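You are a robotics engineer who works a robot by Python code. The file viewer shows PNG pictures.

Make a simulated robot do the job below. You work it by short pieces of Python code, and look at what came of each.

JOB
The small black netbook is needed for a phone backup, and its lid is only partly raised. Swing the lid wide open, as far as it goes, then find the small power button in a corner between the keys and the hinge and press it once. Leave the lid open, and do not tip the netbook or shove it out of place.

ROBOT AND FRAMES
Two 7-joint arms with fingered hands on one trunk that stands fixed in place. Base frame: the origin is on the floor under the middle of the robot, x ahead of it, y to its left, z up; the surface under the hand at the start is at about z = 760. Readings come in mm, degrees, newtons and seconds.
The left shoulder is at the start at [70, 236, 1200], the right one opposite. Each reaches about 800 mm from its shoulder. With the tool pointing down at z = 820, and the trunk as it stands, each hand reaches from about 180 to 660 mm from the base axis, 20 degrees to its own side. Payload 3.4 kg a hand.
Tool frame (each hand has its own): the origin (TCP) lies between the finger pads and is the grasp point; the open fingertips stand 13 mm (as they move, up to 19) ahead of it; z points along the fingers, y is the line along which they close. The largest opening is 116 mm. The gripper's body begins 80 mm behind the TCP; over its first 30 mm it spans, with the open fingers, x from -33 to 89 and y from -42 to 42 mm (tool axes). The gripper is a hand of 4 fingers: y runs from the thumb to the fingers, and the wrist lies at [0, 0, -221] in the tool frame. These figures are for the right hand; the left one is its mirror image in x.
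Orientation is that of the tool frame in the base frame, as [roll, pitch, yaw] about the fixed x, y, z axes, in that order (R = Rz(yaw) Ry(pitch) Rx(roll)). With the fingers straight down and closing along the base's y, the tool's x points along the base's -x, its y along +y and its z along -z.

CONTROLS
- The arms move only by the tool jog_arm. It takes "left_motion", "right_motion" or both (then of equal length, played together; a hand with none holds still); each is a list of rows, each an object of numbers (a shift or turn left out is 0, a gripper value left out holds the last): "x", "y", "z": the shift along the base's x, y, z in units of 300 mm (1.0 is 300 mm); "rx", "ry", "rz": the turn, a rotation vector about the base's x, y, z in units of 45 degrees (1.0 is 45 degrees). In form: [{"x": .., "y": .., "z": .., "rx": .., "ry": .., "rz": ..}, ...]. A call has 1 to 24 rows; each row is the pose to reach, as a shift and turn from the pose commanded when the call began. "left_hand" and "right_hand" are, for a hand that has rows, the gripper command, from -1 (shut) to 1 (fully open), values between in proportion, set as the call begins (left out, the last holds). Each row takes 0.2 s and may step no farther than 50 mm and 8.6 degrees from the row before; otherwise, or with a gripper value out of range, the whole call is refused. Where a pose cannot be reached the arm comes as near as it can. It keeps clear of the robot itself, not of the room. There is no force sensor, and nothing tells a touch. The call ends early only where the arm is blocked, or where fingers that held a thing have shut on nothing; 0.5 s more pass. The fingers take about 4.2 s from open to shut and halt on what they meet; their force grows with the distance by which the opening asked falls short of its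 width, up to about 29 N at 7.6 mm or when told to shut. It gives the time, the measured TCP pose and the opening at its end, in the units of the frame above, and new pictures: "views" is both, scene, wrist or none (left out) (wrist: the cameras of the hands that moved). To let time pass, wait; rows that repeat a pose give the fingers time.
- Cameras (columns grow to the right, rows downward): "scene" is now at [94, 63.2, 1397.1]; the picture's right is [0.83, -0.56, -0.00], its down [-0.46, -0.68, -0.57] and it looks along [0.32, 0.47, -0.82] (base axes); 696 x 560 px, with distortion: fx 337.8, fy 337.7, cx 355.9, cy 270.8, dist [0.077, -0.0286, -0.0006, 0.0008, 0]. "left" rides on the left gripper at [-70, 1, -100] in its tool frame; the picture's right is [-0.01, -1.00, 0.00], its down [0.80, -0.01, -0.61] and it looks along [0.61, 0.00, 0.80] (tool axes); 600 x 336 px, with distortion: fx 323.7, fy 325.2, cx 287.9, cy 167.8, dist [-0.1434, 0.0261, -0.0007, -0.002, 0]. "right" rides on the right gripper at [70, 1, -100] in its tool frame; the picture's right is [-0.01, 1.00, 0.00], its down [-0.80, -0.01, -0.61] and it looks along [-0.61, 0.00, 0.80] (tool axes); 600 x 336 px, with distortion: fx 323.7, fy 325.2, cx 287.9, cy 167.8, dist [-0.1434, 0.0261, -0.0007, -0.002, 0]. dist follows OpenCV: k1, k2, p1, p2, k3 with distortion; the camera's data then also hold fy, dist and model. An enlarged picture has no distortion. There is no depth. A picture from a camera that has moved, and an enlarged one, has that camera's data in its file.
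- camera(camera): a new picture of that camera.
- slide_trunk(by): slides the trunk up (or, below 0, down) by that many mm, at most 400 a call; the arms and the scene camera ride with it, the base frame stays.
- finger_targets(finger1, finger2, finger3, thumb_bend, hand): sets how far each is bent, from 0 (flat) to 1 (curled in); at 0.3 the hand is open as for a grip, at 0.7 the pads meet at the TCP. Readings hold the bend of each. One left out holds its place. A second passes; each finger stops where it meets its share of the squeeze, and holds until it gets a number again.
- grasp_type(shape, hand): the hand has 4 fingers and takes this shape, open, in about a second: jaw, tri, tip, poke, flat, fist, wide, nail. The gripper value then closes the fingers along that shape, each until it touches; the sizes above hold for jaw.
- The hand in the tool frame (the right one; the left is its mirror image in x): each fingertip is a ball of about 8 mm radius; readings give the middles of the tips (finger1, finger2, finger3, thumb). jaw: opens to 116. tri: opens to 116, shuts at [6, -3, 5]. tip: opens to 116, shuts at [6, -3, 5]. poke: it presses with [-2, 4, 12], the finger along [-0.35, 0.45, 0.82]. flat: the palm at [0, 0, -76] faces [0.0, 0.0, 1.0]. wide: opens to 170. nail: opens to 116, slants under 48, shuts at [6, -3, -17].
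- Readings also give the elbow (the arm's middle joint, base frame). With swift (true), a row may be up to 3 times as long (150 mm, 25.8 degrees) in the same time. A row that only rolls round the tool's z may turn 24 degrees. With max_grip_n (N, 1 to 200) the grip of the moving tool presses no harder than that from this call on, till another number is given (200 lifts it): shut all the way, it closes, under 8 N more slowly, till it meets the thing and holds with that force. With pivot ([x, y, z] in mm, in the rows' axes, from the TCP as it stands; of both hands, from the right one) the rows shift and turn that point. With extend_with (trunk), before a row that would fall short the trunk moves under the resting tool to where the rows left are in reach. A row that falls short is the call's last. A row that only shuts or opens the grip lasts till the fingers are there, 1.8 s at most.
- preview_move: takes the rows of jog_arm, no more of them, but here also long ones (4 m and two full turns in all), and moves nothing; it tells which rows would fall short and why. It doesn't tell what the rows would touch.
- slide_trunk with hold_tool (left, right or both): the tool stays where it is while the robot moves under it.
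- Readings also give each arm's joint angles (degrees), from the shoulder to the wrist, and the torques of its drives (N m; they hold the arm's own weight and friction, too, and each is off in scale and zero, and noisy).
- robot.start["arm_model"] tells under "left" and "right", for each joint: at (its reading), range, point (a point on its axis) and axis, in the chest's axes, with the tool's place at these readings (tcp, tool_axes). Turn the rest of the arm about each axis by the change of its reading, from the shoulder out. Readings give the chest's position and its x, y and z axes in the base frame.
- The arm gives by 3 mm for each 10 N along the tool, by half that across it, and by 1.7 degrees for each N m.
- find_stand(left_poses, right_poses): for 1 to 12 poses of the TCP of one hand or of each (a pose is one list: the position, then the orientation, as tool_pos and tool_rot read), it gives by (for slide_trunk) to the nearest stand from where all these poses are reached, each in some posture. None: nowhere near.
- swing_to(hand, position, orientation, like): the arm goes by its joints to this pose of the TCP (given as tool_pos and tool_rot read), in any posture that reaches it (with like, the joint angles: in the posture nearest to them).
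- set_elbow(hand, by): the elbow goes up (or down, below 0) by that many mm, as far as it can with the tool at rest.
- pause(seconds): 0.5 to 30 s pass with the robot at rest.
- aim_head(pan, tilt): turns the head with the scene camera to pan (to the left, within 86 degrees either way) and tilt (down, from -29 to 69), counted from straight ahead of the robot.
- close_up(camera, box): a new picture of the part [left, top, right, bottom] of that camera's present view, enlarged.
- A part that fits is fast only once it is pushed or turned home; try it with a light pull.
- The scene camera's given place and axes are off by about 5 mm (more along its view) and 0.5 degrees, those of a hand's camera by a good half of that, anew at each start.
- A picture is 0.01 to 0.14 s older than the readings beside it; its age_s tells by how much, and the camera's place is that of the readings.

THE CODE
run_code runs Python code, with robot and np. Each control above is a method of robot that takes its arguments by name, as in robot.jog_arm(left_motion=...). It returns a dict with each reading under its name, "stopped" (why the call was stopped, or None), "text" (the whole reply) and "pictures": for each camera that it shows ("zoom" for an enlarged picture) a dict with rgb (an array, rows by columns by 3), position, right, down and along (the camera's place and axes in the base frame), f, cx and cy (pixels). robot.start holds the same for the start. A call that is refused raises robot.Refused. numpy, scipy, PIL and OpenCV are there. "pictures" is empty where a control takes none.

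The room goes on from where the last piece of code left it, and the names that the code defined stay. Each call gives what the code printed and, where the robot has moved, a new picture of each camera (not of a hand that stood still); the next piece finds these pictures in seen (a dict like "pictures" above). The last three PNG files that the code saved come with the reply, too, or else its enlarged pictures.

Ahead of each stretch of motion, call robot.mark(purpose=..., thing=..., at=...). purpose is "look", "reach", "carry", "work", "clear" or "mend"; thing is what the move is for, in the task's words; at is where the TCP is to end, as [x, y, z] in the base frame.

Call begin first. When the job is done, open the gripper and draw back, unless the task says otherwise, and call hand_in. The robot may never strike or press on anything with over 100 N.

Request:
begin()

```text
The code runs in /workdir/runs/start0.
time_s: 0.0
left_tool_pos: [248.6, 328.9, 1107.3]
left_tool_rot: [-179.9, -0.1, 179.9]
left_grip_width: 115.8
left_shape: jaw
left_bend: [0.3, 0.3, 0.3, 0.3]
left_fingertips: [[-19.0, 66.3, 4.3], [19.0, 66.6, 5.0], [19.3, -66.1, 4.9], [-19.3, -66.0, 5.6]]
left_joint angles: [53.5, 120.0, -25.6, 143.5, -54.5, 93.5, -55.4]
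left_joint torques: [1.12, 4.47, 3.91, -2.76, -0.04, -0.03, -0.01]
left_elbow: [-13.5, 480.1, 1294.0]
right_tool_pos: [457.2, 85.8, 1062.2]
right_tool_rot: [-179.9, -0.1, 180.0]
right_grip_width: 115.8
right_shape: jaw
right_bend: [0.3, 0.3, 0.3, 0.3]
right_fingertips: [[18.7, 65.3, 5.3], [-20.1, 65.9, 4.8], [-18.9, -65.9, 4.7], [18.7, -66.0, 4.8]]
right_joint angles: [111.5, -3.4, -102.0, 69.2, -65.2, 85.9, 159.4]
right_joint torques: [12.55, 2.52, 4.52, -2.69, -0.01, 0.06, -0.04]
right_elbow: [324.1, -189.7, 1293.7]
trunk travel left (down, up): [-706.0, 234.0]
chest position: [2.0, 2.3, 1199.8]
chest axes: [[1.0, 0.0, -0.0018], [0.0, 1.0, -0.0016], [0.0018, 0.0016, 1.0]]
head pan, tilt: [55.8, 55.4]
at 0 s; pictures: scene, right, left
```

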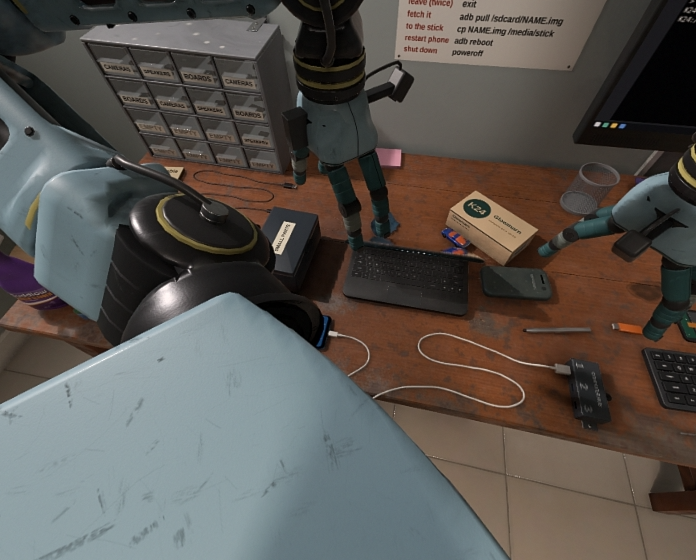

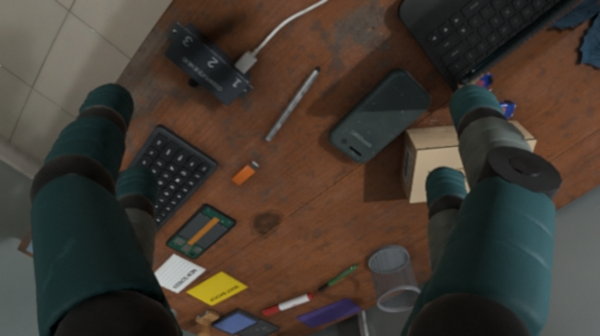

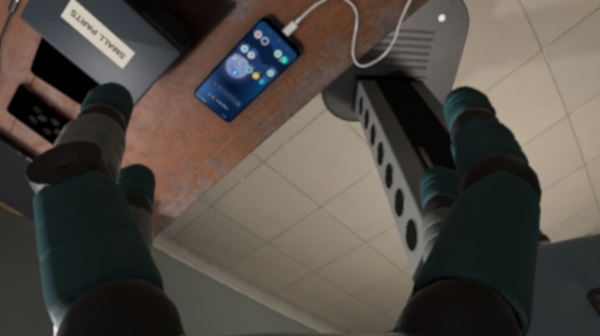

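```python
import json
print(robot.start.keys())
for k,p in robot.start['pictures'].items():
    print(k,{a:b for a,b in p.items() if a!='rgb'})
print(robot.start['arm_model'])
z1=robot.close_up(camera='scene',box=[330,215,490,335])
print(z1['text'])
z2=robot.close_up(camera='right',box=[380,0,600,130])
print(z2['text'])
```

```text
dict_keys(['stopped', 'text', 'time_s', 'left_tool_pos', 'left_tool_rot', 'left_grip_width', 'left_shape', 'left_bend', 'left_fingertips', 'left_joint angles', 'left_joint torques', 'left_elbow', 'right_tool_pos', 'right_tool_rot', 'right_grip_width', 'right_shape', 'right_bend', 'right_fingertips', 'right_joint angles', 'right_joint torques', 'right_elbow', 'trunk travel left (down, up)', 'chest position', 'chest axes', 'head pan, tilt', 'pictures', 'arm_model'])
scene {'position': array([  94. ,   63.2, 1397.1]), 'right': array([ 8.266e-01, -5.627e-01, -6.000e-04]), 'down': array([-0.4641, -0.6812, -0.5661]), 'along': array([ 0.3182,  0.4683, -0.8243]), 'f': 337.8, 'cx': 355.9, 'cy': 270.8, 'fy': 337.7, 'dist': array([ 0.077 , -0.0286, -0.0006,  0.0008,  0.    ]), 'model': 'radial', 'age_s': 0.032}
right {'position': array([ 386.3,   86.2, 1161.2]), 'right': array([ 1.02e-02,  1.00e+00, -8.00e-04]), 'down': array([ 0.7956, -0.0076,  0.6058]), 'along': array([ 0.6057, -0.0068, -0.7956]), 'f': 323.7, 'cx': 287.9, 'cy': 167.8, 'fy': 325.2, 'dist': array([-0.1434,  0.0261, -0.0007, -0.002 ,  0.    ]), 'model': 'radial', 'age_s': 0.035}
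left {'position': array([ 317.7,  329.1, 1208.3]), 'right': array([ 0.0084, -1.    ,  0.0018]), 'down': array([-0.7942, -0.0056,  0.6077]), 'along': array([-0.6076, -0.0066, -0.7942]), 'f': 323.7, 'cx': 287.9, 'cy': 167.8, 'fy': 325.2, 'dist': array([-0.1434,  0.0261, -0.0007, -0.002 ,  0.    ]), 'model': 'radial', 'age_s': 0.048}
{'left': {'at': [53.55, 120.0, -25.64, 143.47, -54.47, 93.46, -55.42], 'range': [[-66.0, 170.0], [-23.0, 147.0], [-147.0, 147.0], [2.0, 144.0], [-164.0, 164.0], [-115.0, 115.0], [-172.0, 172.0]], 'point': [[67.8, 167.2, 0.5], [67.8, 234.1, 0.6], [34.8, 305.1, 25.0], [-18.4, 477.0, 96.5], [73.8, 441.7, 119.1], [243.3, 324.6, 131.7], [243.4, 324.7, 76.7]], 'axis': [[0.0, -1.0, -0.0016], [0.5927, -0.0013, 0.8054], [0.4027, -0.8655, -0.2978], [0.3724, 0.4521, -0.8105], [-0.8213, 0.5672, -0.061], [0.5681, 0.823, 0.003], [-0.0023, -0.0021, 1.0]], 'slides': [False, False, False, False, False, False, False], 'tcp': [243.8, 325.1, -89.7], 'tool_axes': [[-1.0, 0.0006, -0.0023], [0.0006, 1.0, 0.0021], [0.0023, 0.0021, -1.0]]}, 'right': {'at': [111.49, -3.38, -102.0, 69.23, -65.18, 85.9, 159.44], 'range': [[-66.0, 170.0], [-23.0, 147.0], [-147.0, 147.0], [2.0, 144.0], [-164.0, 164.0], [-115.0, 115.0], [-172.0, 172.0]], 'point': [[67.8, -171.2, -0.1], [67.8, -238.1, -0.2], [144.0, -233.3, 30.0], [322.3, -194.1, 94.2], [381.0, -111.8, 99.6], [453.4, 81.0, 85.4], [453.5, 81.1, 30.4]], 'axis': [[0.0, -1.0, -0.0016], [0.3681, 0.0015, -0.9298], [0.9282, 0.0583, 0.3675], [-0.3714, 0.2061, 0.9053], [0.3507, 0.934, -0.0688], [-0.9362, 0.3515, -0.0004], [0.0013, 0.0024, -1.0]], 'slides': [False, False, False, False, False, False, False], 'tcp': [453.7, 81.5, -136.0], 'tool_axes': [[-1.0, 0.0002, -0.0013], [0.0002, 1.0, 0.0024], [0.0013, 0.0024, -1.0]]}}
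4.39 times; it has an f, cx and cy of its own
2.02 times; it has an f, cx and cy of its own
at 0 s; pictures: 002_zoom.png, 003_zoom.png
```

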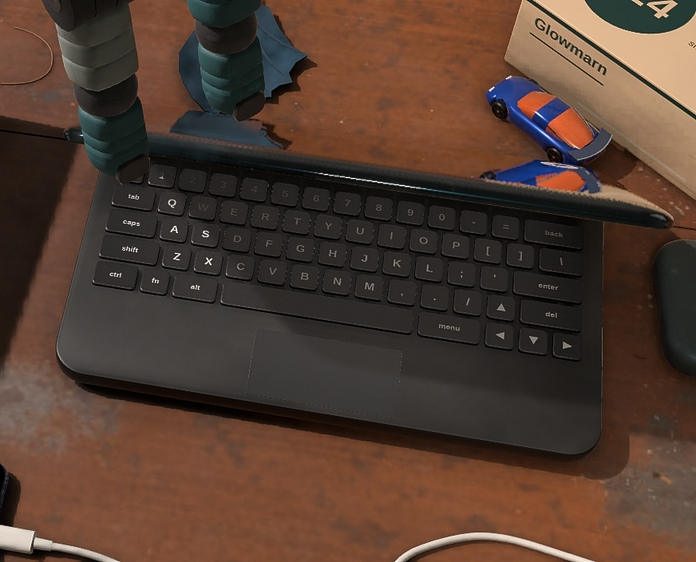

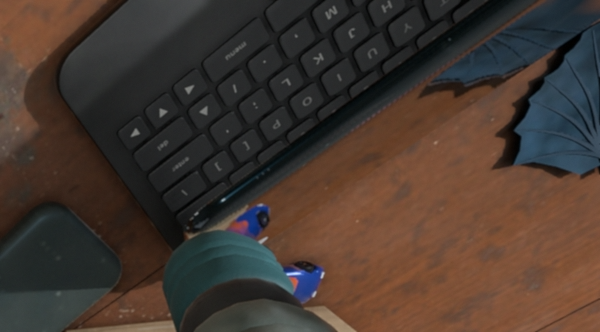

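```python
import cv2
from PIL import Image
from scipy.spatial.transform import Rotation as Rot
np.set_printoptions(precision=1,suppress=True,linewidth=150)
def ray(p,u,v):
    f=p['f'];fy=p.get('fy',f)
    if p.get('dist') is not None:
        K=np.array([[f,0,p['cx']],[0,fy,p['cy']],[0,0,1.]])
        x,y=cv2.undistortPoints(np.array([[[u,v]]],float),K,np.array(p['dist'],float))[0,0]
    else:
        x=(u-p['cx'])/f;y=(v-p['cy'])/fy
    d=x*np.array(p['right'])+y*np.array(p['down'])+np.array(p['along'])
    return np.array(p['position'],float),d/np.linalg.norm(d)
def onz(p,u,v,z):
    o,d=ray(p,u,v);return o+d*(z-o[2])/d[2]
def tri(*rs):
    A=np.zeros((3,3));b=np.zeros(3)
    for o,d in rs:
        M=np.eye(3)-np.outer(d,d);A+=M;b+=M@o
    X=np.linalg.solve(A,b)
    return X,[round(float(np.linalg.norm(np.cross(X-o,d))),1) for o,d in rs]
def proj(p,X):
    X=np.atleast_2d(np.array(X,float))-np.array(p['position'])
    C=np.c_[X@np.array(p['right']),X@np.array(p['down']),X@np.array(p['along'])]
    f=p['f'];fy=p.get('fy',f)
    K=np.array([[f,0,p['cx']],[0,fy,p['cy']],[0,0,1.]])
    D=np.array(p['dist'],float) if p.get('dist') is not None else np.zeros(5)
    return cv2.projectPoints(C,np.zeros(3),np.zeros(3),K,D)[0][:,0]
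Z1=z1['pictures']['zoom'];Z2=z2['pictures']['zoom']
print({a:b for a,b in Z1.items() if a!='rgb'},Z1['rgb'].shape)
print({a:b for a,b in Z2.items() if a!='rgb'},Z2['rgb'].shape)
pairs={'right arrow':((567,346),(134,132)),'down':((533,341),(161,109)),'left':((499,336),(189,87)),'up':((501,307),(204,112)),'menu':((449,327),(234,52)),'enter':((548,286),(179,167)),'P':((456,244),(252,142)),'lidcorner':((668,222),(191,224))}
for k,(a,b) in pairs.items():
    print(k,tri(ray(Z1,*a),ray(Z2,*b)))
z3=robot.close_up(camera='scene',box=[420,235,500,300])
z4=robot.close_up(camera='scene',box=[330,225,410,305])
z5=robot.close_up(camera='right',box=[420,40,520,96])
```

```text
{'position': array([  94. ,   63.2, 1397.1]), 'right': array([ 0.8, -0.6, -0. ]), 'down': array([-0.5, -0.7, -0.6]), 'along': array([ 0.3,  0.5, -0.8]), 'f': 1484.1, 'cx': 113.6, 'cy': 262.4, 'age_s': 0.032} (562, 696, 3)
{'position': array([ 386.3,   86.2, 1161.2]), 'right': array([ 0.,  1., -0.]), 'down': array([ 0.8, -0. ,  0.6]), 'along': array([ 0.6, -0. , -0.8]), 'f': 654.9, 'cx': -179.2, 'cy': 409.0, 'age_s': 0.035} (332, 600, 3)
right arrow (array([480.7, 248.8, 792.5]), [3.6, 3.6])
down (array([469.5, 260. , 792.1]), [3.5, 3.5])
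left (array([459.4, 272.1, 790. ]), [3.7, 3.7])
up (array([471.3, 283.6, 790.8]), [3.7, 3.7])
menu (array([443.6, 289.9, 789. ]), [3.7, 3.7])
enter (array([499.9, 280.3, 789.3]), [3.8, 3.8])
P (array([495.4, 334.7, 762. ]), [2.0, 2.0])
lidcorner (array([489.4, 235.4, 899.6]), [2.4, 2.4])
at 0 s; pictures: 004_zoom.png, 005_zoom.png, 006_zoom.png
```

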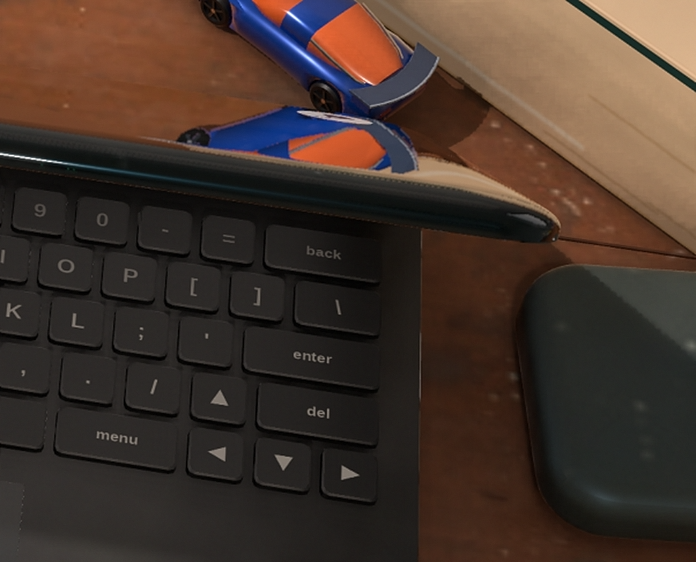

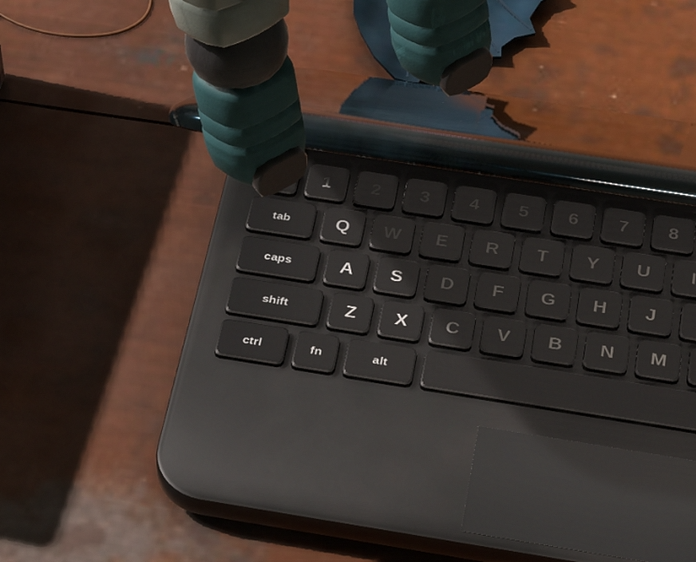

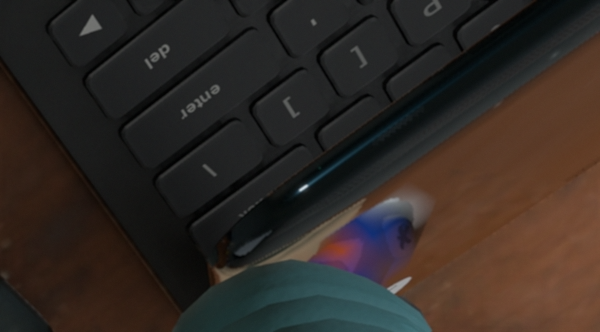

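```python
S0=robot.start['pictures']['scene'];R0=robot.start['pictures']['right'];L0=robot.start['pictures']['left']
for z in (778,785,790):
    print('z',z)
    for k,uv in {'FL':(52,376),'FR':(600,458),'Rback':(604,226),'Lback':(100,176),'ctrl':(115,274),'rarrow':(567,346),'1':(161,177),'back':(554,234)}.items():
        print(' ',k,onz(Z1,*uv,z))
    for k,uv in {'FR':(50,77),'Rb':(172,247),'Fmid':(125,0),'rarrow':(134,132)}.items():
        print('  R',k,onz(Z2,*uv,z))
for z in (890,900,910,920):
    print(z,onz(Z1,673,224,z),onz(Z1,65,133,z),onz(Z2,186,226,z))
print('pen',tri(ray(S0,524,330),ray(R0,318,68)),tri(ray(S0,591,330),ray(R0,267,140)))
print('usb',tri(ray(S0,612,326),ray(R0,257,162)))
print('phone plug',tri(ray(S0,333,334),ray(L0,290,28)))
print('car',onz(Z1,545,120,775),onz(Z1,490,90,770),onz(Z1,590,160,775),'leaf',onz(Z1,240,70,765))
print('box',[onz(S0,*uv,z) for uv,z in [((446,224),760),((505,266),760),((449,208),810),((473,190),810),((537,229),810),((511,252),810)]])
print('small parts',[onz(S0,*uv,z) for uv,z in [((318,214),820),((274,207),820),((294,275),820),((321,236),760)]])
z6=robot.close_up(camera='scene',box=[250,130,600,410])
```

```text
z 778
  FL [271.2 376.8 778. ]
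  FR [457.5 196.9 778. ]
  Rback [554.3 291.6 778. ]
  Lback [358.2 464.6 778. ]
  ctrl [329.6 408.7 778. ]
  rarrow [487.7 249.7 778. ]
  1 [384.3 446.  778. ]
  back [529.5 302.4 778. ]
  R FR [457.8 206.8 778. ]
  R Rb [554.2 301.5 778. ]
  R Fmid [423.4 237.1 778. ]
  R rarrow [486.1 259.1 778. ]
z 785
  FL [269.2 373.3 785. ]
  FR [453.4 195.3 785. ]
  Rback [549.1 289.  785. ]
  Lback [355.2 460.1 785. ]
  ctrl [326.9 404.8 785. ]
  rarrow [483.2 247.6 785. ]
  1 [381.1 441.7 785. ]
  back [524.6 299.7 785. ]
  R FR [456.5 204.6 785. ]
  R Rb [551.1 297.5 785. ]
  R Fmid [422.7 234.3 785. ]
  R rarrow [484.3 255.9 785. ]
z 790
  FL [267.8 370.7 790. ]
  FR [450.5 194.3 790. ]
  Rback [545.4 287.2 790. ]
  Lback [353.  456.9 790. ]
  ctrl [325. 402. 790.]
  rarrow [480.1 246.1 790. ]
  1 [378.7 438.6 790. ]
  back [521.1 297.8 790. ]
  R FR [455.6 203.  790. ]
  R Rb [548.9 294.7 790. ]
  R Fmid [422.2 232.4 790. ]
  R rarrow [483.  253.6 790. ]
890 [495.8 234.7 890. ] [311.  420.6 890. ] [495.6 241.6 890. ]
900 [487.9 231.3 900. ] [306.7 413.5 900. ] [491.6 235.8 900. ]
910 [480.  227.9 910. ] [302.4 406.5 910. ] [487.5 230.1 910. ]
920 [472.1 224.5 920. ] [298.2 399.4 920. ] [483.5 224.4 920. ]
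pen (array([526.4, 118. , 776.2]), [3.4, 3.4]) (array([639.2,  48.8, 764.7]), [4.4, 4.4])
usb (array([680.3,  31.6, 763.3]), [4.5, 4.5])
phone plug (array([212. , 322.8, 764.6]), [2.2, 2.2])
car [581.1 362.1 775. ] [574.9 397.7 770. ] [581.6 328.3 775. ] leaf [471.7 491.4 765. ]
box [array([606.7, 415.6, 760. ]), array([627.8, 244.9, 760. ]), array([607.2, 422. , 810. ]), array([697.7, 434.3, 810. ]), array([721.6, 261.5, 810. ]), array([624.6, 249.1, 810. ])]
small parts [array([334.2, 573.9, 820. ]), array([259.7, 651.3, 820. ]), array([206. , 453.9, 820. ]), array([327.4, 559.3, 760. ])]
at 0 s; pictures: 007_zoom.png
```

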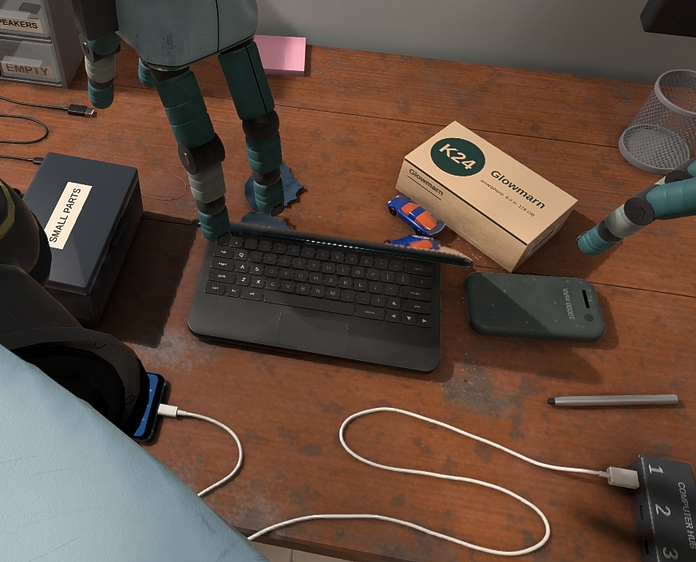

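```python
from scipy.optimize import least_squares
AM=robot.start['arm_model']
CH=np.array(robot.start['chest position']);CA=np.array(robot.start['chest axes']).T
def fk(hand,q,ch=None):
    ch=CH if ch is None else ch
    m=AM[hand];R=np.eye(3);t=np.zeros(3);pts=[];axs=[]
    for i in range(7):
        p=np.array(m['point'][i]);a=np.array(m['axis'][i]);a=a/np.linalg.norm(a)
        pts.append(ch+CA@(R@p+t));axs.append(CA@R@a)
        Ri=Rot.from_rotvec(a*np.radians(q[i]-m['at'][i])).as_matrix()
        t=t+R@(p-Ri@p);R=R@Ri
    T=np.array(m['tool_axes']).T
    return ch+CA@(R@np.array(m['tcp'])+t),CA@R@T,np.array(pts),np.array(axs)
def ik(hand,P,R,q0,ch=None,w=0.02):
    rg=np.array(AM[hand]['range'])
    def f(q):
        p,r,_,_=fk(hand,q,ch)
        return np.r_[p-P,200*Rot.from_matrix(r@R.T).as_rotvec(),w*(q-q0)]
    s=least_squares(f,np.clip(q0,rg[:,0]+.01,rg[:,1]-.01),bounds=(rg[:,0],rg[:,1]))
    return s.x,np.linalg.norm(s.fun[:6])
def RM(rpy):return Rot.from_euler('xyz',rpy,degrees=True).as_matrix()
def RPY(R):return Rot.from_matrix(R).as_euler('xyz',degrees=True)
for h in('left','right'):
    p,r,pts,_=fk(h,np.array(robot.start[h+'_joint angles']));print(p,RPY(r),pts[3])
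yaw=np.radians(45.5)
B=np.array([np.cos(yaw),np.sin(yaw),0]);W=np.array([-np.sin(yaw),np.cos(yaw),0]);K=np.array([0,0,1.])
O=np.array([456,201,0.])
def N(s,w,z):return O+s*B+w*W+z*K
def toN(X):X=np.array(X)-O;return np.array([X@B,X@W,X@K])
Rd=np.diag([-1.,1,-1])
def ori(yaw,tilt,roll):
    # tool z tilted from straight down by tilt toward heading yaw; roll about tool z (0: tool y is to the left of heading)
    return Rot.from_euler('z',yaw,degrees=True).as_matrix()@Rot.from_euler('y',-tilt,degrees=True).as_matrix()@Rd@Rot.from_euler('z',roll,degrees=True).as_matrix()
print('lid back lower edge',toN(onz(Z1,380,153,785)),toN(onz(Z2,370,130,785)),'lid edge',toN([484,231,907]))
qR=np.array(robot.start['right_joint angles']);qL=np.array(robot.start['left_joint angles'])
for yw,tl,rl in [(45,40,90),(70,40,90),(80,40,90),(90,40,90),(70,35,90),(70,40,-90),(70,40,180),(70,40,45),(70,40,0)]:
    q,e=ik('right',N(22,40,795),ori(yw,tl,rl),qR);print('R',yw,tl,rl,q,round(e,1),fk('right',q)[2][3])
for yw,tl,rl in [(45,65,0),(30,65,0),(15,65,0),(0,65,0),(20,55,0),(20,75,0),(20,45,-90),(20,45,90)]:
    q,e=ik('left',N(40,160,885),ori(yw,tl,rl),qL);print('L',yw,tl,rl,q,round(e,1),fk('left',q)[2][3])
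```

```text
[ 245.5  327.4 1109. ] [179.9  -0.  180. ] [ -16.2  479.4 1295.7]
[ 455.6   83.6 1062.9] [ 180.    0. -180.] [ 324.4 -191.6 1293.8]
lid back lower edge [155.4 111.1 785. ] [150.6 108.  785. ] lid edge [ 41.    1.1 907. ]
R 45 40 90 [  77.9  -23.  -127.4   62.5   45.5  -35.    79.1] 0.1 [ 303.6 -108.  1131.8]
R 70 40 90 [  84.4  -23.  -139.5   56.7  -54.7    8.3  172. ] 10.7 [ 311.  -111.8 1154.3]
R 80 40 90 [  70.3  -13.7 -114.    53.7  -83.7   24.4  163.9] 0.0 [ 310.2 -145.5 1101.4]
R 90 40 90 [  65.3  -15.  -105.2   44.6  -72.5   33.8  135.6] 0.0 [ 300.2 -138.2 1085.8]
R 70 35 90 [  81.7  -23.  -133.8   51.9  -60.1   18.7  172. ] 12.6 [ 308.  -109.9 1145. ]
R 70 40 -90 [  81.8  -20.3 -132.7   59.4  -96.1   13.2   26.5] 0.1 [ 313.7 -121.3 1145. ]
R 70 40 180 [  72.2  -13.9 -117.1   59.4   71.5  -23.1  109.6] 0.1 [ 312.8 -145.3 1108.3]
R 70 40 45 [  72.8  -14.2 -118.    59.4 -107.7   22.5  154.9] 0.0 [ 313.2 -144.1 1110.6]
R 70 40 0 [  77.2  -16.8 -124.9   59.4 -102.5   18.2  113.3] 0.0 [ 314.9 -134.4 1127.2]
L 45 65 0 [  90.8   45.5 -147.   134.4 -164.   112.2   64.9] 5.9 [ 273.   420.5 1178.9]
L 30 65 0 [  93.    44.5 -147.   136.2 -164.   109.5   57.8] 46.3 [ 277.   416.8 1186.9]
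L 15 65 0 [ 110.9  143.5 -147.   144.  -164.    27.6  -50. ] 63.5 [-118.4  411.7 1102.6]
L 0 65 0 [  11.4   98.4  -77.8  137.4  -53.6  -55.4 -140. ] 0.0 [  73.3  511.1 1213.2]
L 20 55 0 [ -60.   147.     5.7  144.  -164.    82.2   66.9] 35.0 [ 284.   383.  1290.7]
L 20 75 0 [ 111.4  147.  -147.   142.  -164.    20.7  -52.6] 90.7 [-127.1  398.5 1097. ]
L 20 45 -90 [ -46.8  134.2   -1.   144.  -164.    64.3  141. ] 22.5 [ 228.   432.9 1309.3]
L 20 45 90 [ -48.2  140.6   -1.3  144.  -164.    64.2  -32.4] 22.5 [ 246.2  410.3 1319.3]
at 0 s; pictures: none, as the robot has not moved
```

```python
zk=robot.close_up(camera='right',box=[395,0,495,56]);ZK=zk['pictures']['zoom']
Z3=z3['pictures']['zoom'];Z4=z4['pictures']['zoom'];Z5=z5['pictures']['zoom']
robot.mark(purpose='reach',thing='netbook lid',at=[float(v) for v in N(45,150,890)])
r=robot.grasp_type(shape='poke',hand='left');print(r['text'])
z7=robot.close_up(camera='scene',box=[260,60,480,300])
```

```text
time_s: 1.6
left_tool_pos: [248.6, 328.4, 1107.6]
left_tool_rot: [-179.9, -0.1, 179.9]
left_grip_width: 0.0
left_shape: poke
left_bend: [0.71, 0.73, 0.73, 0.7]
left_fingertips: [[-19.1, 14.0, -16.6], [19.6, 11.7, -19.1], [19.3, -12.5, -19.3], [-1.6, 1.1, 5.0]]
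left_joint angles: [53.4, 119.9, -25.4, 143.4, -54.4, 93.6, -55.3]
left_joint torques: [1.25, 4.25, 3.91, -2.79, -0.09, -0.02, -0.02]
left_elbow: [-14.4, 480.8, 1297.9]
right_tool_pos: [457.2, 85.3, 1062.5]
right_tool_rot: [-179.9, -0.2, 180.0]
right_grip_width: 115.8
right_shape: jaw
right_bend: [0.3, 0.3, 0.3, 0.3]
right_fingertips: [[18.7, 65.3, 5.3], [-20.1, 65.9, 4.8], [-18.9, -65.9, 4.7], [18.7, -66.0, 4.8]]
right_joint angles: [111.5, -3.4, -102.0, 69.2, -65.1, 86.0, 159.4]
right_joint torques: [12.45, 2.73, 4.53, -2.63, -0.03, 0.01, -0.02]
right_elbow: [324.1, -189.7, 1293.7]
trunk travel left (down, up): [-706.0, 234.0]
chest position: [2.0, 2.3, 1199.8]
chest axes: [[1.0, 0.0, -0.0018], [0.0, 1.0, -0.0016], [0.0018, 0.0016, 1.0]]
head pan, tilt: [55.8, 55.4]
at 2 s; pictures: scene, left, 008_zoom.png, 010_zoom.png
```

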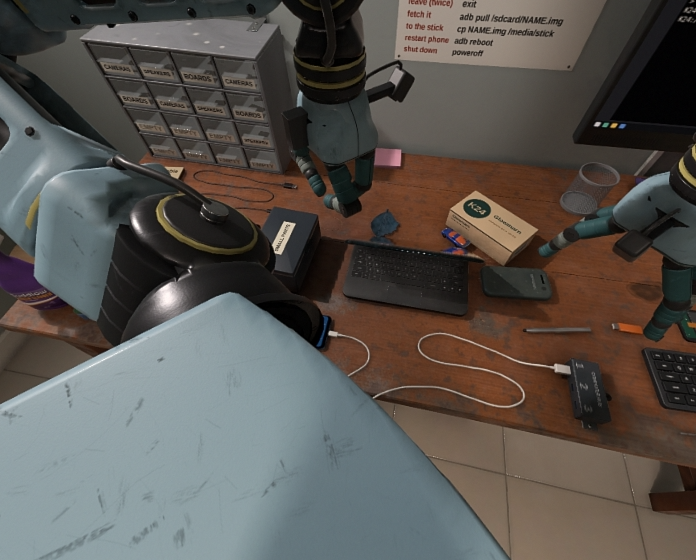

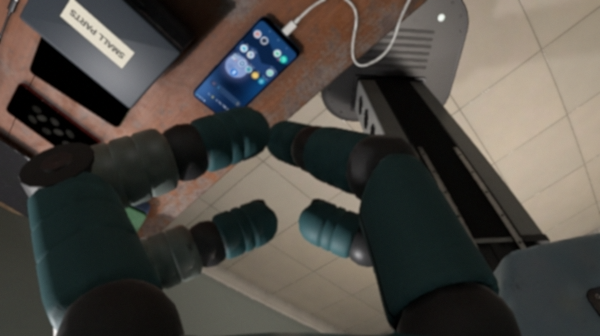

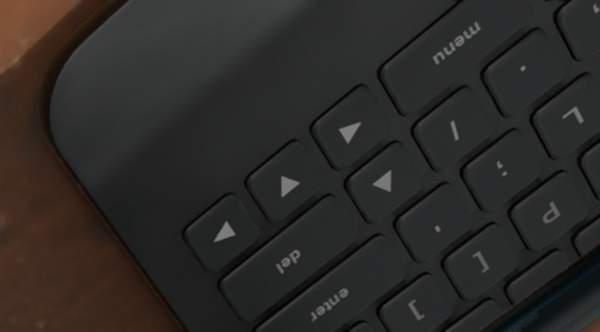

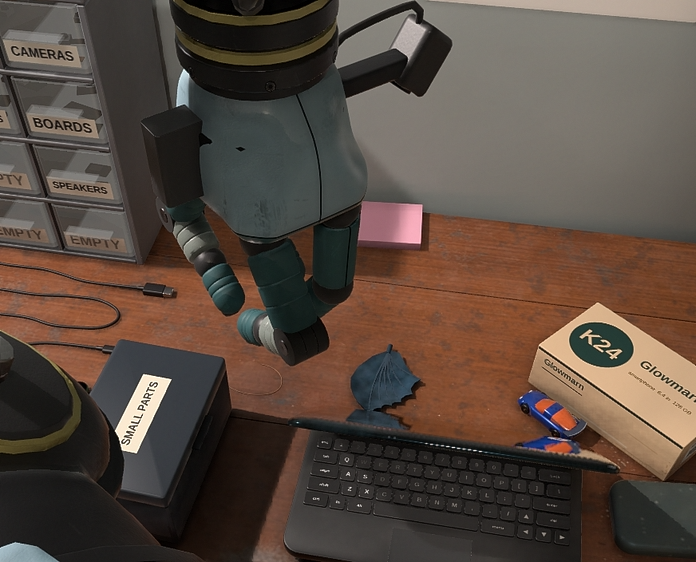

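```python
from scipy.spatial.transform import Slerp
from scipy.interpolate import CubicSpline
CMD={h:(np.array(r[h+'_tool_pos']),RM(r[h+'_tool_rot'])) for h in('left','right')}
def torows(h,poses):
    P0,R0_=CMD[h];rows=[]
    for P,R in poses:
        d=(P-P0)/300;v=np.degrees(Rot.from_matrix(R@R0_.T).as_rotvec())/45
        rows.append(dict(zip(['x','y','z','rx','ry','rz'],[float(a) for a in np.r_[d,v]])))
    return rows
def path(h,P1,R1,n,via=None,ease=0.5,start=None):
    P0,R0_=CMD[h] if start is None else start
    sl=Slerp([0,1],Rot.from_matrix([R0_,R1]));out=[]
    C=(P0+P1)/2 if via is None else via
    for i in range(1,n+1):
        t=i/n;t=(1-ease)*t+ease*(3*t*t-2*t**3);t=min(t,1.)
        out.append(((1-t)**2*P0+2*t*(1-t)*C+t*t*P1,sl(t).as_matrix()))
    return out
def steps(h,poses):
    pp=[CMD[h]]+poses
    return max(np.linalg.norm(a[0]-b[0]) for a,b in zip(pp,pp[1:])),max(np.degrees(Rot.from_matrix(a[1]@b[1].T).magnitude()) for a,b in zip(pp,pp[1:]))
HS,HZ=163.,787.
def lidpt(th,rad,off,w):
    t=np.radians(th);return N(HS-rad*np.cos(t)-off*np.sin(t),w,HZ+rad*np.sin(t)-off*np.cos(t))
for hd,tl,w in [(35,60,160),(45,60,150),(25,60,170),(35,60,190),(45,65,180)]:
    RL=ori(hd,tl,90)
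    ps=path('left',lidpt(45,215,20,w),RL,12)+[(lidpt(45,160,16,w),RL)]
    for th in range(55,156,10):
        ps.append((lidpt(th,160,12,w),ori(hd,tl-(th-45)*0.15,90)))
    pv=robot.preview_move(left_motion=torows('left',ps));print(hd,tl,w,pv['text'])
for hd,tl in [(75,40),(65,40)]:
    RR=ori(hd,tl,0);PR=N(18,35,793)-RR@np.array([19,0,5])
    ps=path('right',PR-RR[:,2]*70,RR,14)+[(PR,RR)]
    pv=robot.preview_move(right_motion=torows('right',ps));print(hd,tl,pv['text'])
print(pv.keys())
```

```text
35 60 160 left hand would fall short: row 1, 2, 3, 4, 5, 6, 7, 8, 9, 10, 11, 12, 13, 14, 15, 16, 17, 18 (row 1: joint 4 at its end (1 is at the shoulder); short by 6.0 mm and 2.0 degrees; another posture of the arm reaches the last pose; with extend_with the robot looks for a place from which the rows are in reach)
left fingertips at the last pose, as now bent (base frame): [[562.0, 512.0, 888.0], [538.0, 541.0, 888.0], [524.0, 531.0, 872.0], [557.0, 529.0, 863.0]]
45 60 150 left hand would fall short: row 1, 2, 3, 4, 5, 6, 7, 8, 9, 10, 11, 12, 13, 14, 15, 16, 17 (row 1: joint 4 at its end (1 is at the shoulder); short by 7.0 mm and 2.0 degrees; another posture of the arm reaches the last pose; with extend_with the robot looks for a place from which the rows are in reach)
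left fingertips at the last pose, as now bent (base frame): [[572.0, 507.0, 888.0], [543.0, 532.0, 888.0], [531.0, 519.0, 872.0], [564.0, 523.0, 864.0]]
25 60 170 left hand would fall short: row 1, 2, 3, 4, 5, 6, 7, 8, 9, 10, 11, 12, 13, 14, 15, 16, 17, 18 (row 1: joint 4 at its end (1 is at the shoulder); short by 6.0 mm and 2.0 degrees; another posture of the arm reaches the last pose; with extend_with the robot looks for a place from which the rows are in reach)
left fingertips at the last pose, as now bent (base frame): [[552.0, 518.0, 888.0], [533.0, 551.0, 888.0], [517.0, 543.0, 872.0], [550.0, 535.0, 864.0]]
35 60 190 left hand would fall short: row 1, 2, 3, 4, 5, 6, 7, 8, 9, 10, 11, 12, 13, 14, 15, 16, 17, 18 (row 1: joint 4 at its end (1 is at the shoulder); short by 6.0 mm and 2.0 degrees; another posture of the arm reaches the last pose; with extend_with the robot looks for a place from which the rows are in reach)
left fingertips at the last pose, as now bent (base frame): [[540.0, 533.0, 888.0], [516.0, 562.0, 888.0], [502.0, 552.0, 872.0], [535.0, 550.0, 863.0]]
45 65 180 left hand would fall short: row 1, 2, 3, 4, 5, 6, 7, 8, 9, 10, 11, 12, 13, 14, 15, 16, 17, 18 (row 1: joint 4 at its end (1 is at the shoulder); short by 7.0 mm and 3.0 degrees; another posture of the arm reaches the last pose; with extend_with the robot looks for a place from which the rows are in reach)
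left fingertips at the last pose, as now bent (base frame): [[549.0, 527.0, 888.0], [520.0, 551.0, 888.0], [509.0, 540.0, 870.0], [543.0, 544.0, 864.0]]
75 40 every row is in reach
right fingertips at the last pose, as now bent (base frame): [[379.0, 254.0, 793.0], [387.0, 282.0, 817.0], [514.0, 248.0, 817.0], [507.0, 220.0, 792.0]]
65 40 every row is in reach
right fingertips at the last pose, as now bent (base frame): [[383.0, 265.0, 793.0], [395.0, 291.0, 817.0], [515.0, 235.0, 817.0], [503.0, 209.0, 792.0]]
dict_keys(['stopped', 'text', 'every row is in reach', 'right fingertips at the last pose, as now bent (base frame)', 'pictures'])
at 2 s; pictures: scene
```

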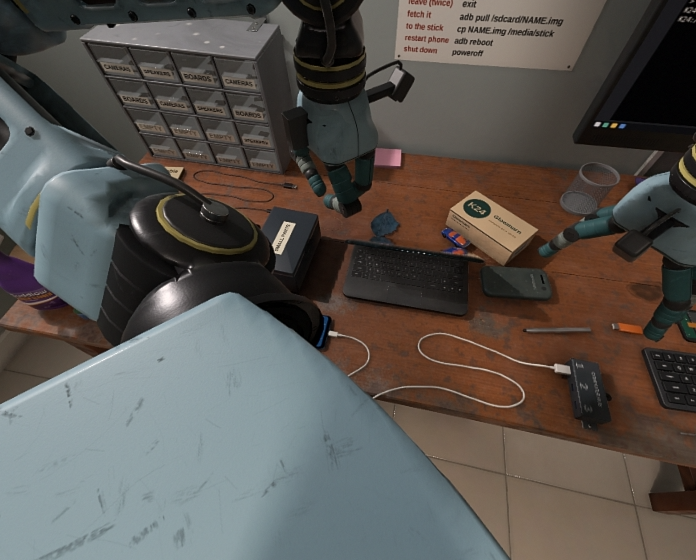

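```python
def arcpath(P1,R1,n,sh,bump=40,ease=0.5):
    P0,R0_=CMD['left'];w0=P0-221*R0_[:,2]-sh;w1=P1-221*R1[:,2]-sh
    sl=Slerp([0,1],Rot.from_matrix([R0_,R1]));out=[]
    r0,r1=np.linalg.norm(w0),np.linalg.norm(w1);a,b=w0/r0,w1/r1;om=np.arccos(a@b)
    for i in range(1,n+1):
        t=i/n;t=min(1.,(1-ease)*t+ease*(3*t*t-2*t**3))
        d=(np.sin((1-t)*om)*a+np.sin(t*om)*b)/np.sin(om);R=sl(t).as_matrix()
        out.append((sh+d*((1-t)*r0+t*r1+bump*4*t*(1-t))+221*R[:,2],R))
    return out
qL=np.array(r['left_joint angles'])
for dz in (0,55):
  for hd,tl,w in [(35,65,150),(40,70,145),(25,70,150),(30,75,150)]:
    RL=ori(hd,tl,90);D=dz*K
    ps=arcpath(N(5,w,885)-D,RL,14,np.array([70,236,1200.]),bump=25)+[(lidpt(45,160,16,w)-D,RL)]
    for th in range(60,151,15):
        ps.append((lidpt(th,160,12,w)-D,ori(hd,tl-(th-45)*0.2,90)))
    pv=robot.preview_move(left_motion=torows('left',ps));print(dz,hd,tl,w,pv['text'].split('\n')[0],steps('left',ps[:14]))
    q=qL.copy()
    for i,(P,R) in enumerate(ps):
        q,e=ik('left',P,R,q)
        if i in(6,10,11,12,13,14,len(ps)-1):print('   ',i,toN(P+D),q,round(e,1),fk('left',q)[2][3]+D)
for hd,tl,w in [(75,40,35),(70,42,45)]:
    RR=ori(hd,tl,0);PR=N(18,w,793-55)-RR@np.array([19,0,5])
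    ps=path('right',PR-RR[:,2]*70,RR,14)+[(PR-8*K,RR)]
    pv=robot.preview_move(right_motion=torows('right',ps));print(hd,tl,pv['text'],ik('right',PR-8*K,RR,qR))
```

```text
float64(40.01045271581642), np.float64(7.486198299327626))
    6 [ 98.5 149.9 947.8] [  27.    73.6  -39.1  133.1 -143.   100.7  -64.7] 0.0 [ 132.4  493.8 1125.9]
    10 [ 57.9 134.9 881.3] [  92.4   52.  -141.5  132.7 -164.   102.5  -29.5] 0.0 [ 253.   441.  1185.2]
    11 [ 38.4 137.8 879.4] [  91.7   43.3 -147.   133.1 -164.   108.8  -22.7] 0.5 [ 280.3  412.5 1182.1]
    12 [ 20.  141.5 881.3] [  88.3   38.8 -147.   133.5 -164.   115.   -21.1] 5.2 [ 291.8  395.8 1169.4]
    13 [  5. 145. 885.] [  88.7   38.7 -147.   135.2 -164.   115.   -22.7] 20.4 [ 292.4  395.2 1171. ]
    14 [ 38.5 145.  888.8] [  89.7   39.9 -147.   132.  -164.   115.   -24.5] 15.3 [ 289.6  399.7 1174.9]
    21 [295.6 145.  877.4] [ 106.4   63.9 -144.8   93.6 -150.7   47.4  -68.9] 0.0 [ 206.   474.8 1215.6]
0 25 70 150 left hand would fall short: row 11, 12, 13, 14, 15, 16, 17, 18, 19, 20, 21, 22 (row 11: joint 2, 5 at its end (1 is at the shoulder); short by 23.0 mm and 8.0 degrees; another posture of the arm reaches the last pose; with extend_with the robot looks for a place from which the rows are in reach) (np.float64(42.29640916775457), np.float64(8.238684481025205))
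    6 [112.  168.9 934.7] [  20.3   88.8  -39.3  135.5 -141.4   80.4  -64.3] 0.0 [  98.9  509.5 1185.1]
    10 [ 65.2 149.7 874.6] [  98.3   53.1 -147.   133.9 -164.    95.8  -34.6] 36.7 [ 248.1  445.7 1201.6]
    11 [ 43.  149.2 875.2] [  93.2   43.9 -147.   134.2 -164.   105.8  -29.3] 44.3 [ 278.6  414.9 1187.6]
    12 [ 22.1 149.5 879.5] [  89.3   37.4 -147.   135.1 -164.   114.2  -26.2] 48.3 [ 296.1  390.3 1173. ]
    13 [  5. 150. 885.] [  89.8   36.4 -147.   137.3 -164.   115.   -27.8] 52.2 [ 299.2  386.  1174.9]
    14 [ 38.5 150.  888.8] [  91.3   38.5 -147.   134.4 -164.   113.9  -30. ] 58.8 [ 294.1  394.4 1181. ]
    21 [295.6 150.  877.4] [  67.9   79.3  -96.6   94.8 -154.9   37.1  -97.2] 0.0 [ 141.7  499.8 1167.2]
0 30 75 150 left hand would fall short: row 11, 12, 13, 14, 15, 16, 17, 18, 19, 20, 21, 22 (row 11: joint 1, 2 at its end (1 is at the shoulder); short by 19.0 mm and 6.0 degrees; another posture of the arm reaches the last pose; with extend_with the robot looks for a place from which the rows are in reach) (np.float64(43.6525169670922), np.float64(8.293125157458782))
    6 [120.1 161.9 934.9] [  20.4   82.1  -38.2  133.2 -146.1   87.2  -64.7] 0.0 [ 110.1  504.9 1156.3]
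    10 [ 69.8 145.2 873.7] [  94.5   47.1 -147.   130.2 -164.   101.8  -27.1] 27.9 [ 268.7  426.1 1191.6]
    11 [ 45.9 146.2 874.5] [  89.4   39.5 -147.   130.3 -164.   111.5  -23.2] 34.1 [ 290.5  398.3 1173.6]
    12 [ 23.5 148.1 879.1] [  88.1   36.7 -147.   132.  -164.   115.   -23.5] 39.9 [ 297.5  387.3 1168.2]
    13 [  5. 150. 885.] [  89.1   36.4 -147.   134.7 -164.   115.   -25.6] 50.5 [ 298.8  386.1 1172.2]
    14 [ 38.5 150.  888.8] [  89.9   37.7 -147.   131.4 -164.   115.   -26.9] 50.6 [ 295.9  391.1 1175.5]
    21 [295.6 150.  877.4] [  66.6   77.6  -96.8   96.1 -164.    43.3  -85.7] 4.4 [ 148.   497.4 1162.4]
55 35 65 150 left hand would fall short: row 11, 12, 13, 14, 15, 16, 17, 18, 19, 20 (row 11: joint 3, 5 at its end (1 is at the shoulder); short by 20.0 mm and 5.0 degrees; another posture of the arm reaches the last pose; with extend_with the robot looks for a place from which the rows are in reach) (np.float64(43.86312503728491), np.float64(7.39816296106437))
    6 [112.2 155.5 980. ] [  23.1   77.8  -38.5  130.2 -141.2   90.7  -67.1] 0.0 [ 120.   499.9 1194.4]
    10 [ 66.1 140.9 890.2] [  92.3   49.3 -147.   126.8 -164.    92.   -27.3] 9.3 [ 260.9  433.5 1238.5]
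    11 [ 43.6 143.4 884.4] [  87.1   41.9 -147.   126.2 -164.   100.3  -23.5] 16.7 [ 282.3  407.5 1220.2]
    12 [ 22.4 146.8 883.3] [  82.8   36.4 -147.   126.1 -164.   107.7  -21. ] 21.2 [ 294.3  386.3 1202.3]
    13 [  5. 150. 885.] [  79.5   32.6 -147.   126.3 -164.   113.6  -19.5] 23.8 [ 300.2  370.8 1187.9]
    14 [ 38.5 150.  888.8] [  83.6   37.  -147.   124.7 -164.   108.   -23.9] 30.8 [ 293.4  388.7 1205.6]
    21 [295.6 150.  877.4] [  98.7   60.7 -145.3   85.5 -150.3   35.8  -69.1] 0.0 [ 219.9  466.8 1254.1]
55 40 70 145 left hand would fall short: row 12, 13, 14, 15, 16, 17, 18, 19, 20, 21, 22 (row 12: joint 3, 5 at its end (1 is at the shoulder); short by 8.0 mm and 2.0 degrees; another posture of the arm reaches the last pose; with extend_with the robot looks for a place from which the rows are in reach) (np.float64(44.952109863201684), np.float64(7.486198299327626))
    6 [120.4 146.6 983.1] [  26.7   72.2  -40.7  127.5 -145.5   96.4  -67. ] 0.0 [ 134.8  491.1 1174. ]
    10 [ 70.9 131.9 891. ] [  88.4   45.6 -144.8  123.2 -164.    97.1  -23.5] 0.0 [ 272.4  420.1 1226. ]
    11 [ 46.7 135.7 884.7] [  84.3   38.  -147.   122.6 -164.   104.8  -18.7] 3.4 [ 291.5  392.5 1208.8]
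    12 [ 23.9 140.5 883.4] [  79.7   33.1 -147.   122.1 -164.   112.4  -16.7] 7.2 [ 299.4  372.5 1188.9]
    13 [  5. 145. 885.] [  78.    31.2 -147.   122.9 -164.   115.   -16.8] 14.0 [ 301.5  364.9 1181.2]
    14 [ 38.5 145.  888.8] [  80.    33.4 -147.   120.5 -164.   113.2  -19.1] 16.9 [ 299.   374.  1190.3]
    21 [295.6 145.  877.4] [  96.1   57.1 -144.9   85.8 -156.1   43.5  -57.3] 0.0 [ 233.9  457.  1248.9]
55 25 70 150 left hand would fall short: row 10, 11, 12, 13, 14, 15, 16, 17, 18, 19, 20, 21, 22 (row 10: joint 1, 2, 5 at its end (1 is at the shoulder); short by 8.0 mm and 2.0 degrees; another posture of the arm reaches the last pose; with extend_with the robot looks for a place from which the rows are in reach) (np.float64(46.75096163857096), np.float64(8.238684481025205))
    6 [133.8 164.5 972.1] [  20.1   85.   -40.2  129.6 -143.8   78.3  -67.4] 0.0 [ 104.9  507.3 1222.8]
    10 [ 78.5 146.4 885.2] [  91.4   46.9 -147.   123.8 -164.    92.   -29.7] 39.8 [ 268.5  425.6 1235.9]
    11 [ 51.6 147.  881.1] [  85.5   38.4 -147.   123.4 -164.   102.3  -25. ] 47.8 [ 291.3  394.  1213.5]
    12 [ 26.1 148.4 881.8] [  80.9   32.3 -147.   123.6 -164.   110.9  -22.3] 52.2 [ 302.5  369.4 1193.3]
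    13 [  5. 150. 885.] [  78.9   29.4 -147.   124.7 -164.   115.   -22.1] 54.9 [ 306.6  356.9 1184. ]
    14 [ 38.5 150.  888.8] [  81.7   32.5 -147.   122.7 -164.   111.6  -25. ] 62.1 [ 302.8  370.3 1196.6]
    21 [295.6 150.  877.4] [   3.    52.8  -12.5   87.  -161.8   41.8 -131.9] 0.0 [ 106.6  450.5 1086.3]
55 30 75 150 left hand would fall short: row 10, 11, 12, 13, 14, 15, 16, 17, 18, 19, 20, 21, 22 (row 10: joint 1, 2 at its end (1 is at the shoulder); short by 17.0 mm and 5.0 degrees; another posture of the arm reaches the last pose; with extend_with the robot looks for a place from which the rows are in reach) (np.float64(48.15329075541419), np.float64(8.293125157458782))
    6 [142.4 157.9 972.5] [  20.9   79.2  -39.7  127.2 -148.2   84.2  -67.5] 0.0 [ 115.2  501.6 1197.9]
    10 [ 83.4 141.9 884.3] [  87.9   42.1 -147.   119.9 -164.    97.5  -23.4] 30.3 [ 282.3  408.1 1223.3]
    11 [ 54.7 144.  880.4] [  82.    34.8 -147.   119.2 -164.   107.4  -19.8] 36.8 [ 297.8  379.6 1198.6]
    12 [ 27.5 147.  881.4] [  77.7   29.9 -147.   119.3 -164.   115.   -18.1] 40.7 [ 304.   359.1 1179.2]
    13 [  5. 150. 885.] [  77.9   29.2 -147.   121.6 -164.   115.   -19.7] 48.7 [ 305.6  356.1 1179.6]
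    14 [ 38.5 150.  888.8] [  78.8   30.6 -147.   118.7 -164.   115.   -20.8] 51.0 [ 304.   362.  1184.1]
    21 [295.6 150.  877.4] [  55.7   71.5  -89.3   87.  -164.    39.6  -86.4] 16.5 [ 164.1  486.7 1190.9]
75 40 every row is in reach
right fingertips at the last pose, as now bent (base frame): [[379.0, 254.0, 730.0], [387.0, 282.0, 754.0], [514.0, 248.0, 754.0], [507.0, 220.0, 729.0]] (array([  60.3,  -19.6, -113.4,   39. ,  -85.4,   21.9,   70.7]), np.float64(0.06294049404495429))
70 42 every row is in reach
right fingertips at the last pose, as now bent (base frame): [[374.0, 266.0, 730.0], [383.0, 293.0, 755.0], [507.0, 248.0, 755.0], [498.0, 221.0, 730.0]] (array([  65.2,  -21.4, -125.8,   44.1,  -95.5,   13.8,   98.5]), np.float64(0.045838683582178165))
at 2 s; pictures: scene
```

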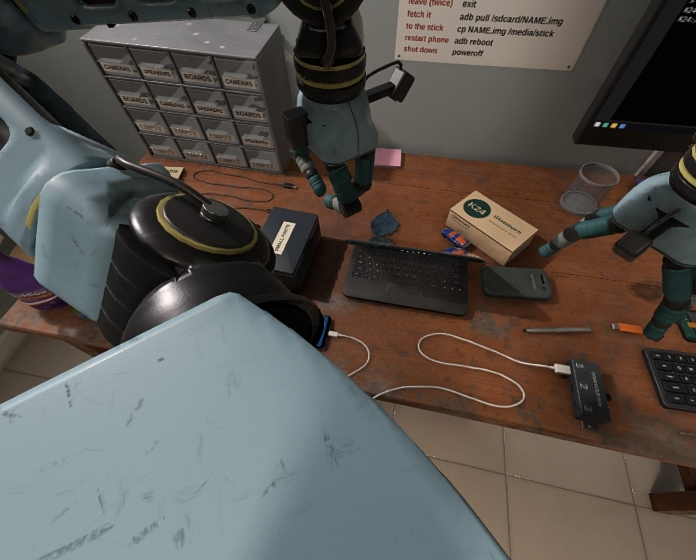

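```python
rgL=np.array(AM['left']['range'])
def margin(q,h='left'):
    rg=np.array(AM[h]['range']);return np.minimum(q-rg[:,0],rg[:,1]-q)
rng=np.random.default_rng(0)
def sols(P,R,dz,n=14):
    out=[]
    for i in range(n):
        q0=rng.uniform(rgL[:,0]*0.7+rgL[:,1]*0.3,rgL[:,0]*0.3+rgL[:,1]*0.7);q0[0]=rng.uniform(-60,60);q0[1]=rng.uniform(0,100);q0[3]=125
        q,e=ik('left',P,R,q0,CH+dz*K,w=0.01)
        if e<0.5:out.append(q)
    return out
for dz in(0,50):
  for hd,tl,rl,w in [(45,65,90,140),(30,65,90,150),(15,65,90,160),(45,65,0,140),(30,65,45,150),(30,65,135,150)]:
    ss=sols(N(15,w,885),ori(hd,tl,rl),dz)
    ss.sort(key=lambda q:-np.delete(margin(q),3).min())
    print(dz,hd,tl,rl,w)
    for q in ss[:3]:print('    ',q,fk('left',q,CH+dz*K)[2][3])
```

```text
0 45 65 90 140
     [-30.7  19.3 -22.4 134.2 -58.6 -79.9  75.5] [-41.  316.5 961.3]
     [ -32.6   14.6  -20.3  134.2  119.4   75.9 -107. ] [-51.5 295.7 960.3]
     [-35.5   6.  -16.9 134.2 -63.9 -68.5  69. ] [-66.5 256.5 961.9]
0 30 65 90 150
     [-31.6  54.6 -28.3 140.5 -44.2 -81.7  94. ] [   2.5  451.6 1042.5]
     [ -8.4  67.9 -53.  140.5 -37.1 -92.  105.9] [  68.8  481.2 1074.6]
     [  3.2  70.4 -65.  140.5 -34.7 -94.6 109.6] [  88.5  485.3 1084.5]
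0 15 65 90 160
     [-19.5  85.3 -48.1 142.6 -42.9 -76.2 116.9] [  73.3  507.3 1152.6]
     [-15.4  85.6 -52.3 142.6 137.2  76.4 -62.8] [  75.2  507.4 1153.3]
     [-54.3 -10.2  11.  142.6   2.6 -22.7   0.5] [-133.1  193.2 1019.4]
0 45 65 0 140
     [-37.7  -2.  -14.3 134.2 113.4  61.6 -24.6] [-75.4 219.7 967. ]
     [-37.8  -2.3 -14.2 134.2 -66.7 -61.4 155.3] [-75.7 218.4 967.2]
     [-39.3  -8.7 -12.3 134.2 -68.6 -55.8 152.6] [-79.3 188.9 973.8]
0 30 65 45 150
     [-17.2  64.7 -43.7 140.5 140.8  89.3 -32.5] [  49.7  475.2 1065.1]
     [-43.7  31.7 -14.  140.5 129.2  64.9 -56.9] [ -73.2  374.3 1009.8]
     [-45.4  25.2 -11.6 140.5 -51.9 -60.1 118.8] [ -88.4  347.5 1004.3]
0 30 65 135 150
     [-27.4  58.6 -32.9 140.5 -42.5 -84.6  52.1] [  19.4  461.7 1050.5]
     [ -25.3   60.2  -35.1  140.5  138.3   85.7 -126.6] [  26.7  465.5 1054. ]
     [-41.4  38.6 -17.  140.5 -49.4 -69.9  37.7] [ -54.4  400.4 1017.4]
50 45 65 90 140
     [-29.2  21.7 -24.7 124.6 -59.5 -77.8  85.2] [ -33.7  326.2 1011.5]
     [-32.8  13.3 -19.8 124.6 -63.7 -70.5  81.1] [ -53.   289.7 1009.7]
     [-32.9  13.  -19.6 124.6 -63.8 -70.3  80.9] [ -53.6  288.4 1009.7]
50 30 65 90 150
     [-34.2  44.8 -27.  130.3 128.5  72.3 -85. ] [ -23.1  420.  1067.5]
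     [-34.4  44.5 -26.7 130.3 -51.7 -72.   94.8] [ -24.5  418.9 1067. ]
     [-35.9  42.3 -24.8 130.3 127.5  70.2 -86.7] [ -32.5  411.5 1064.1]
50 15 65 90 160
     [-11.   76.9 -59.4 132.2 -48.1 -73.5 118.4] [  67.8  497.2 1162.8]
     [ -2.4  77.8 -68.5 132.2 -47.4 -74.9 119.7] [  76.8  498.2 1165.9]
     [-38.   68.7 -29.8 132.2 128.6  65.6 -68.8] [  20.   486.  1145.7]
50 45 65 0 140
     [-35.8   3.9 -15.2 124.7 112.2  62.4 -13. ] [ -67.6  247.6 1011.9]
     [-38.6  -8.7  -9.8 124.7 107.3  51.2 -17.8] [ -76.2  190.2 1021.5]
     [-39.4 -14.3  -7.6 124.6 -74.7 -46.2 160.3] [ -76.1  165.2 1027.9]
50 30 65 45 150
     [-41.1  31.4 -17.5 130.3 124.1  61.6 -48.5] [ -66.   371.7 1052.7]
     [-41.6  30.2 -16.8 130.3 123.7  60.6 -49.3] [ -69.3  366.6 1051.6]
     [-45.9  12.3  -8.6 130.3 120.6  46.3 -60.4] [-103.   290.3 1042.9]
50 30 65 135 150
     [-26.3  53.2 -36.5 130.3 -47.8 -79.2  56. ] [  12.   445.3 1080.7]
     [-35.3  43.3 -25.6 130.3 -52.2 -71.   49. ] [ -29.   414.9 1065.4]
     [ -36.8   40.7  -23.6  130.3  126.9   69.  -132.7] [ -37.8  406.2 1062.3]
at 2 s; pictures: none, as the robot has not moved
```

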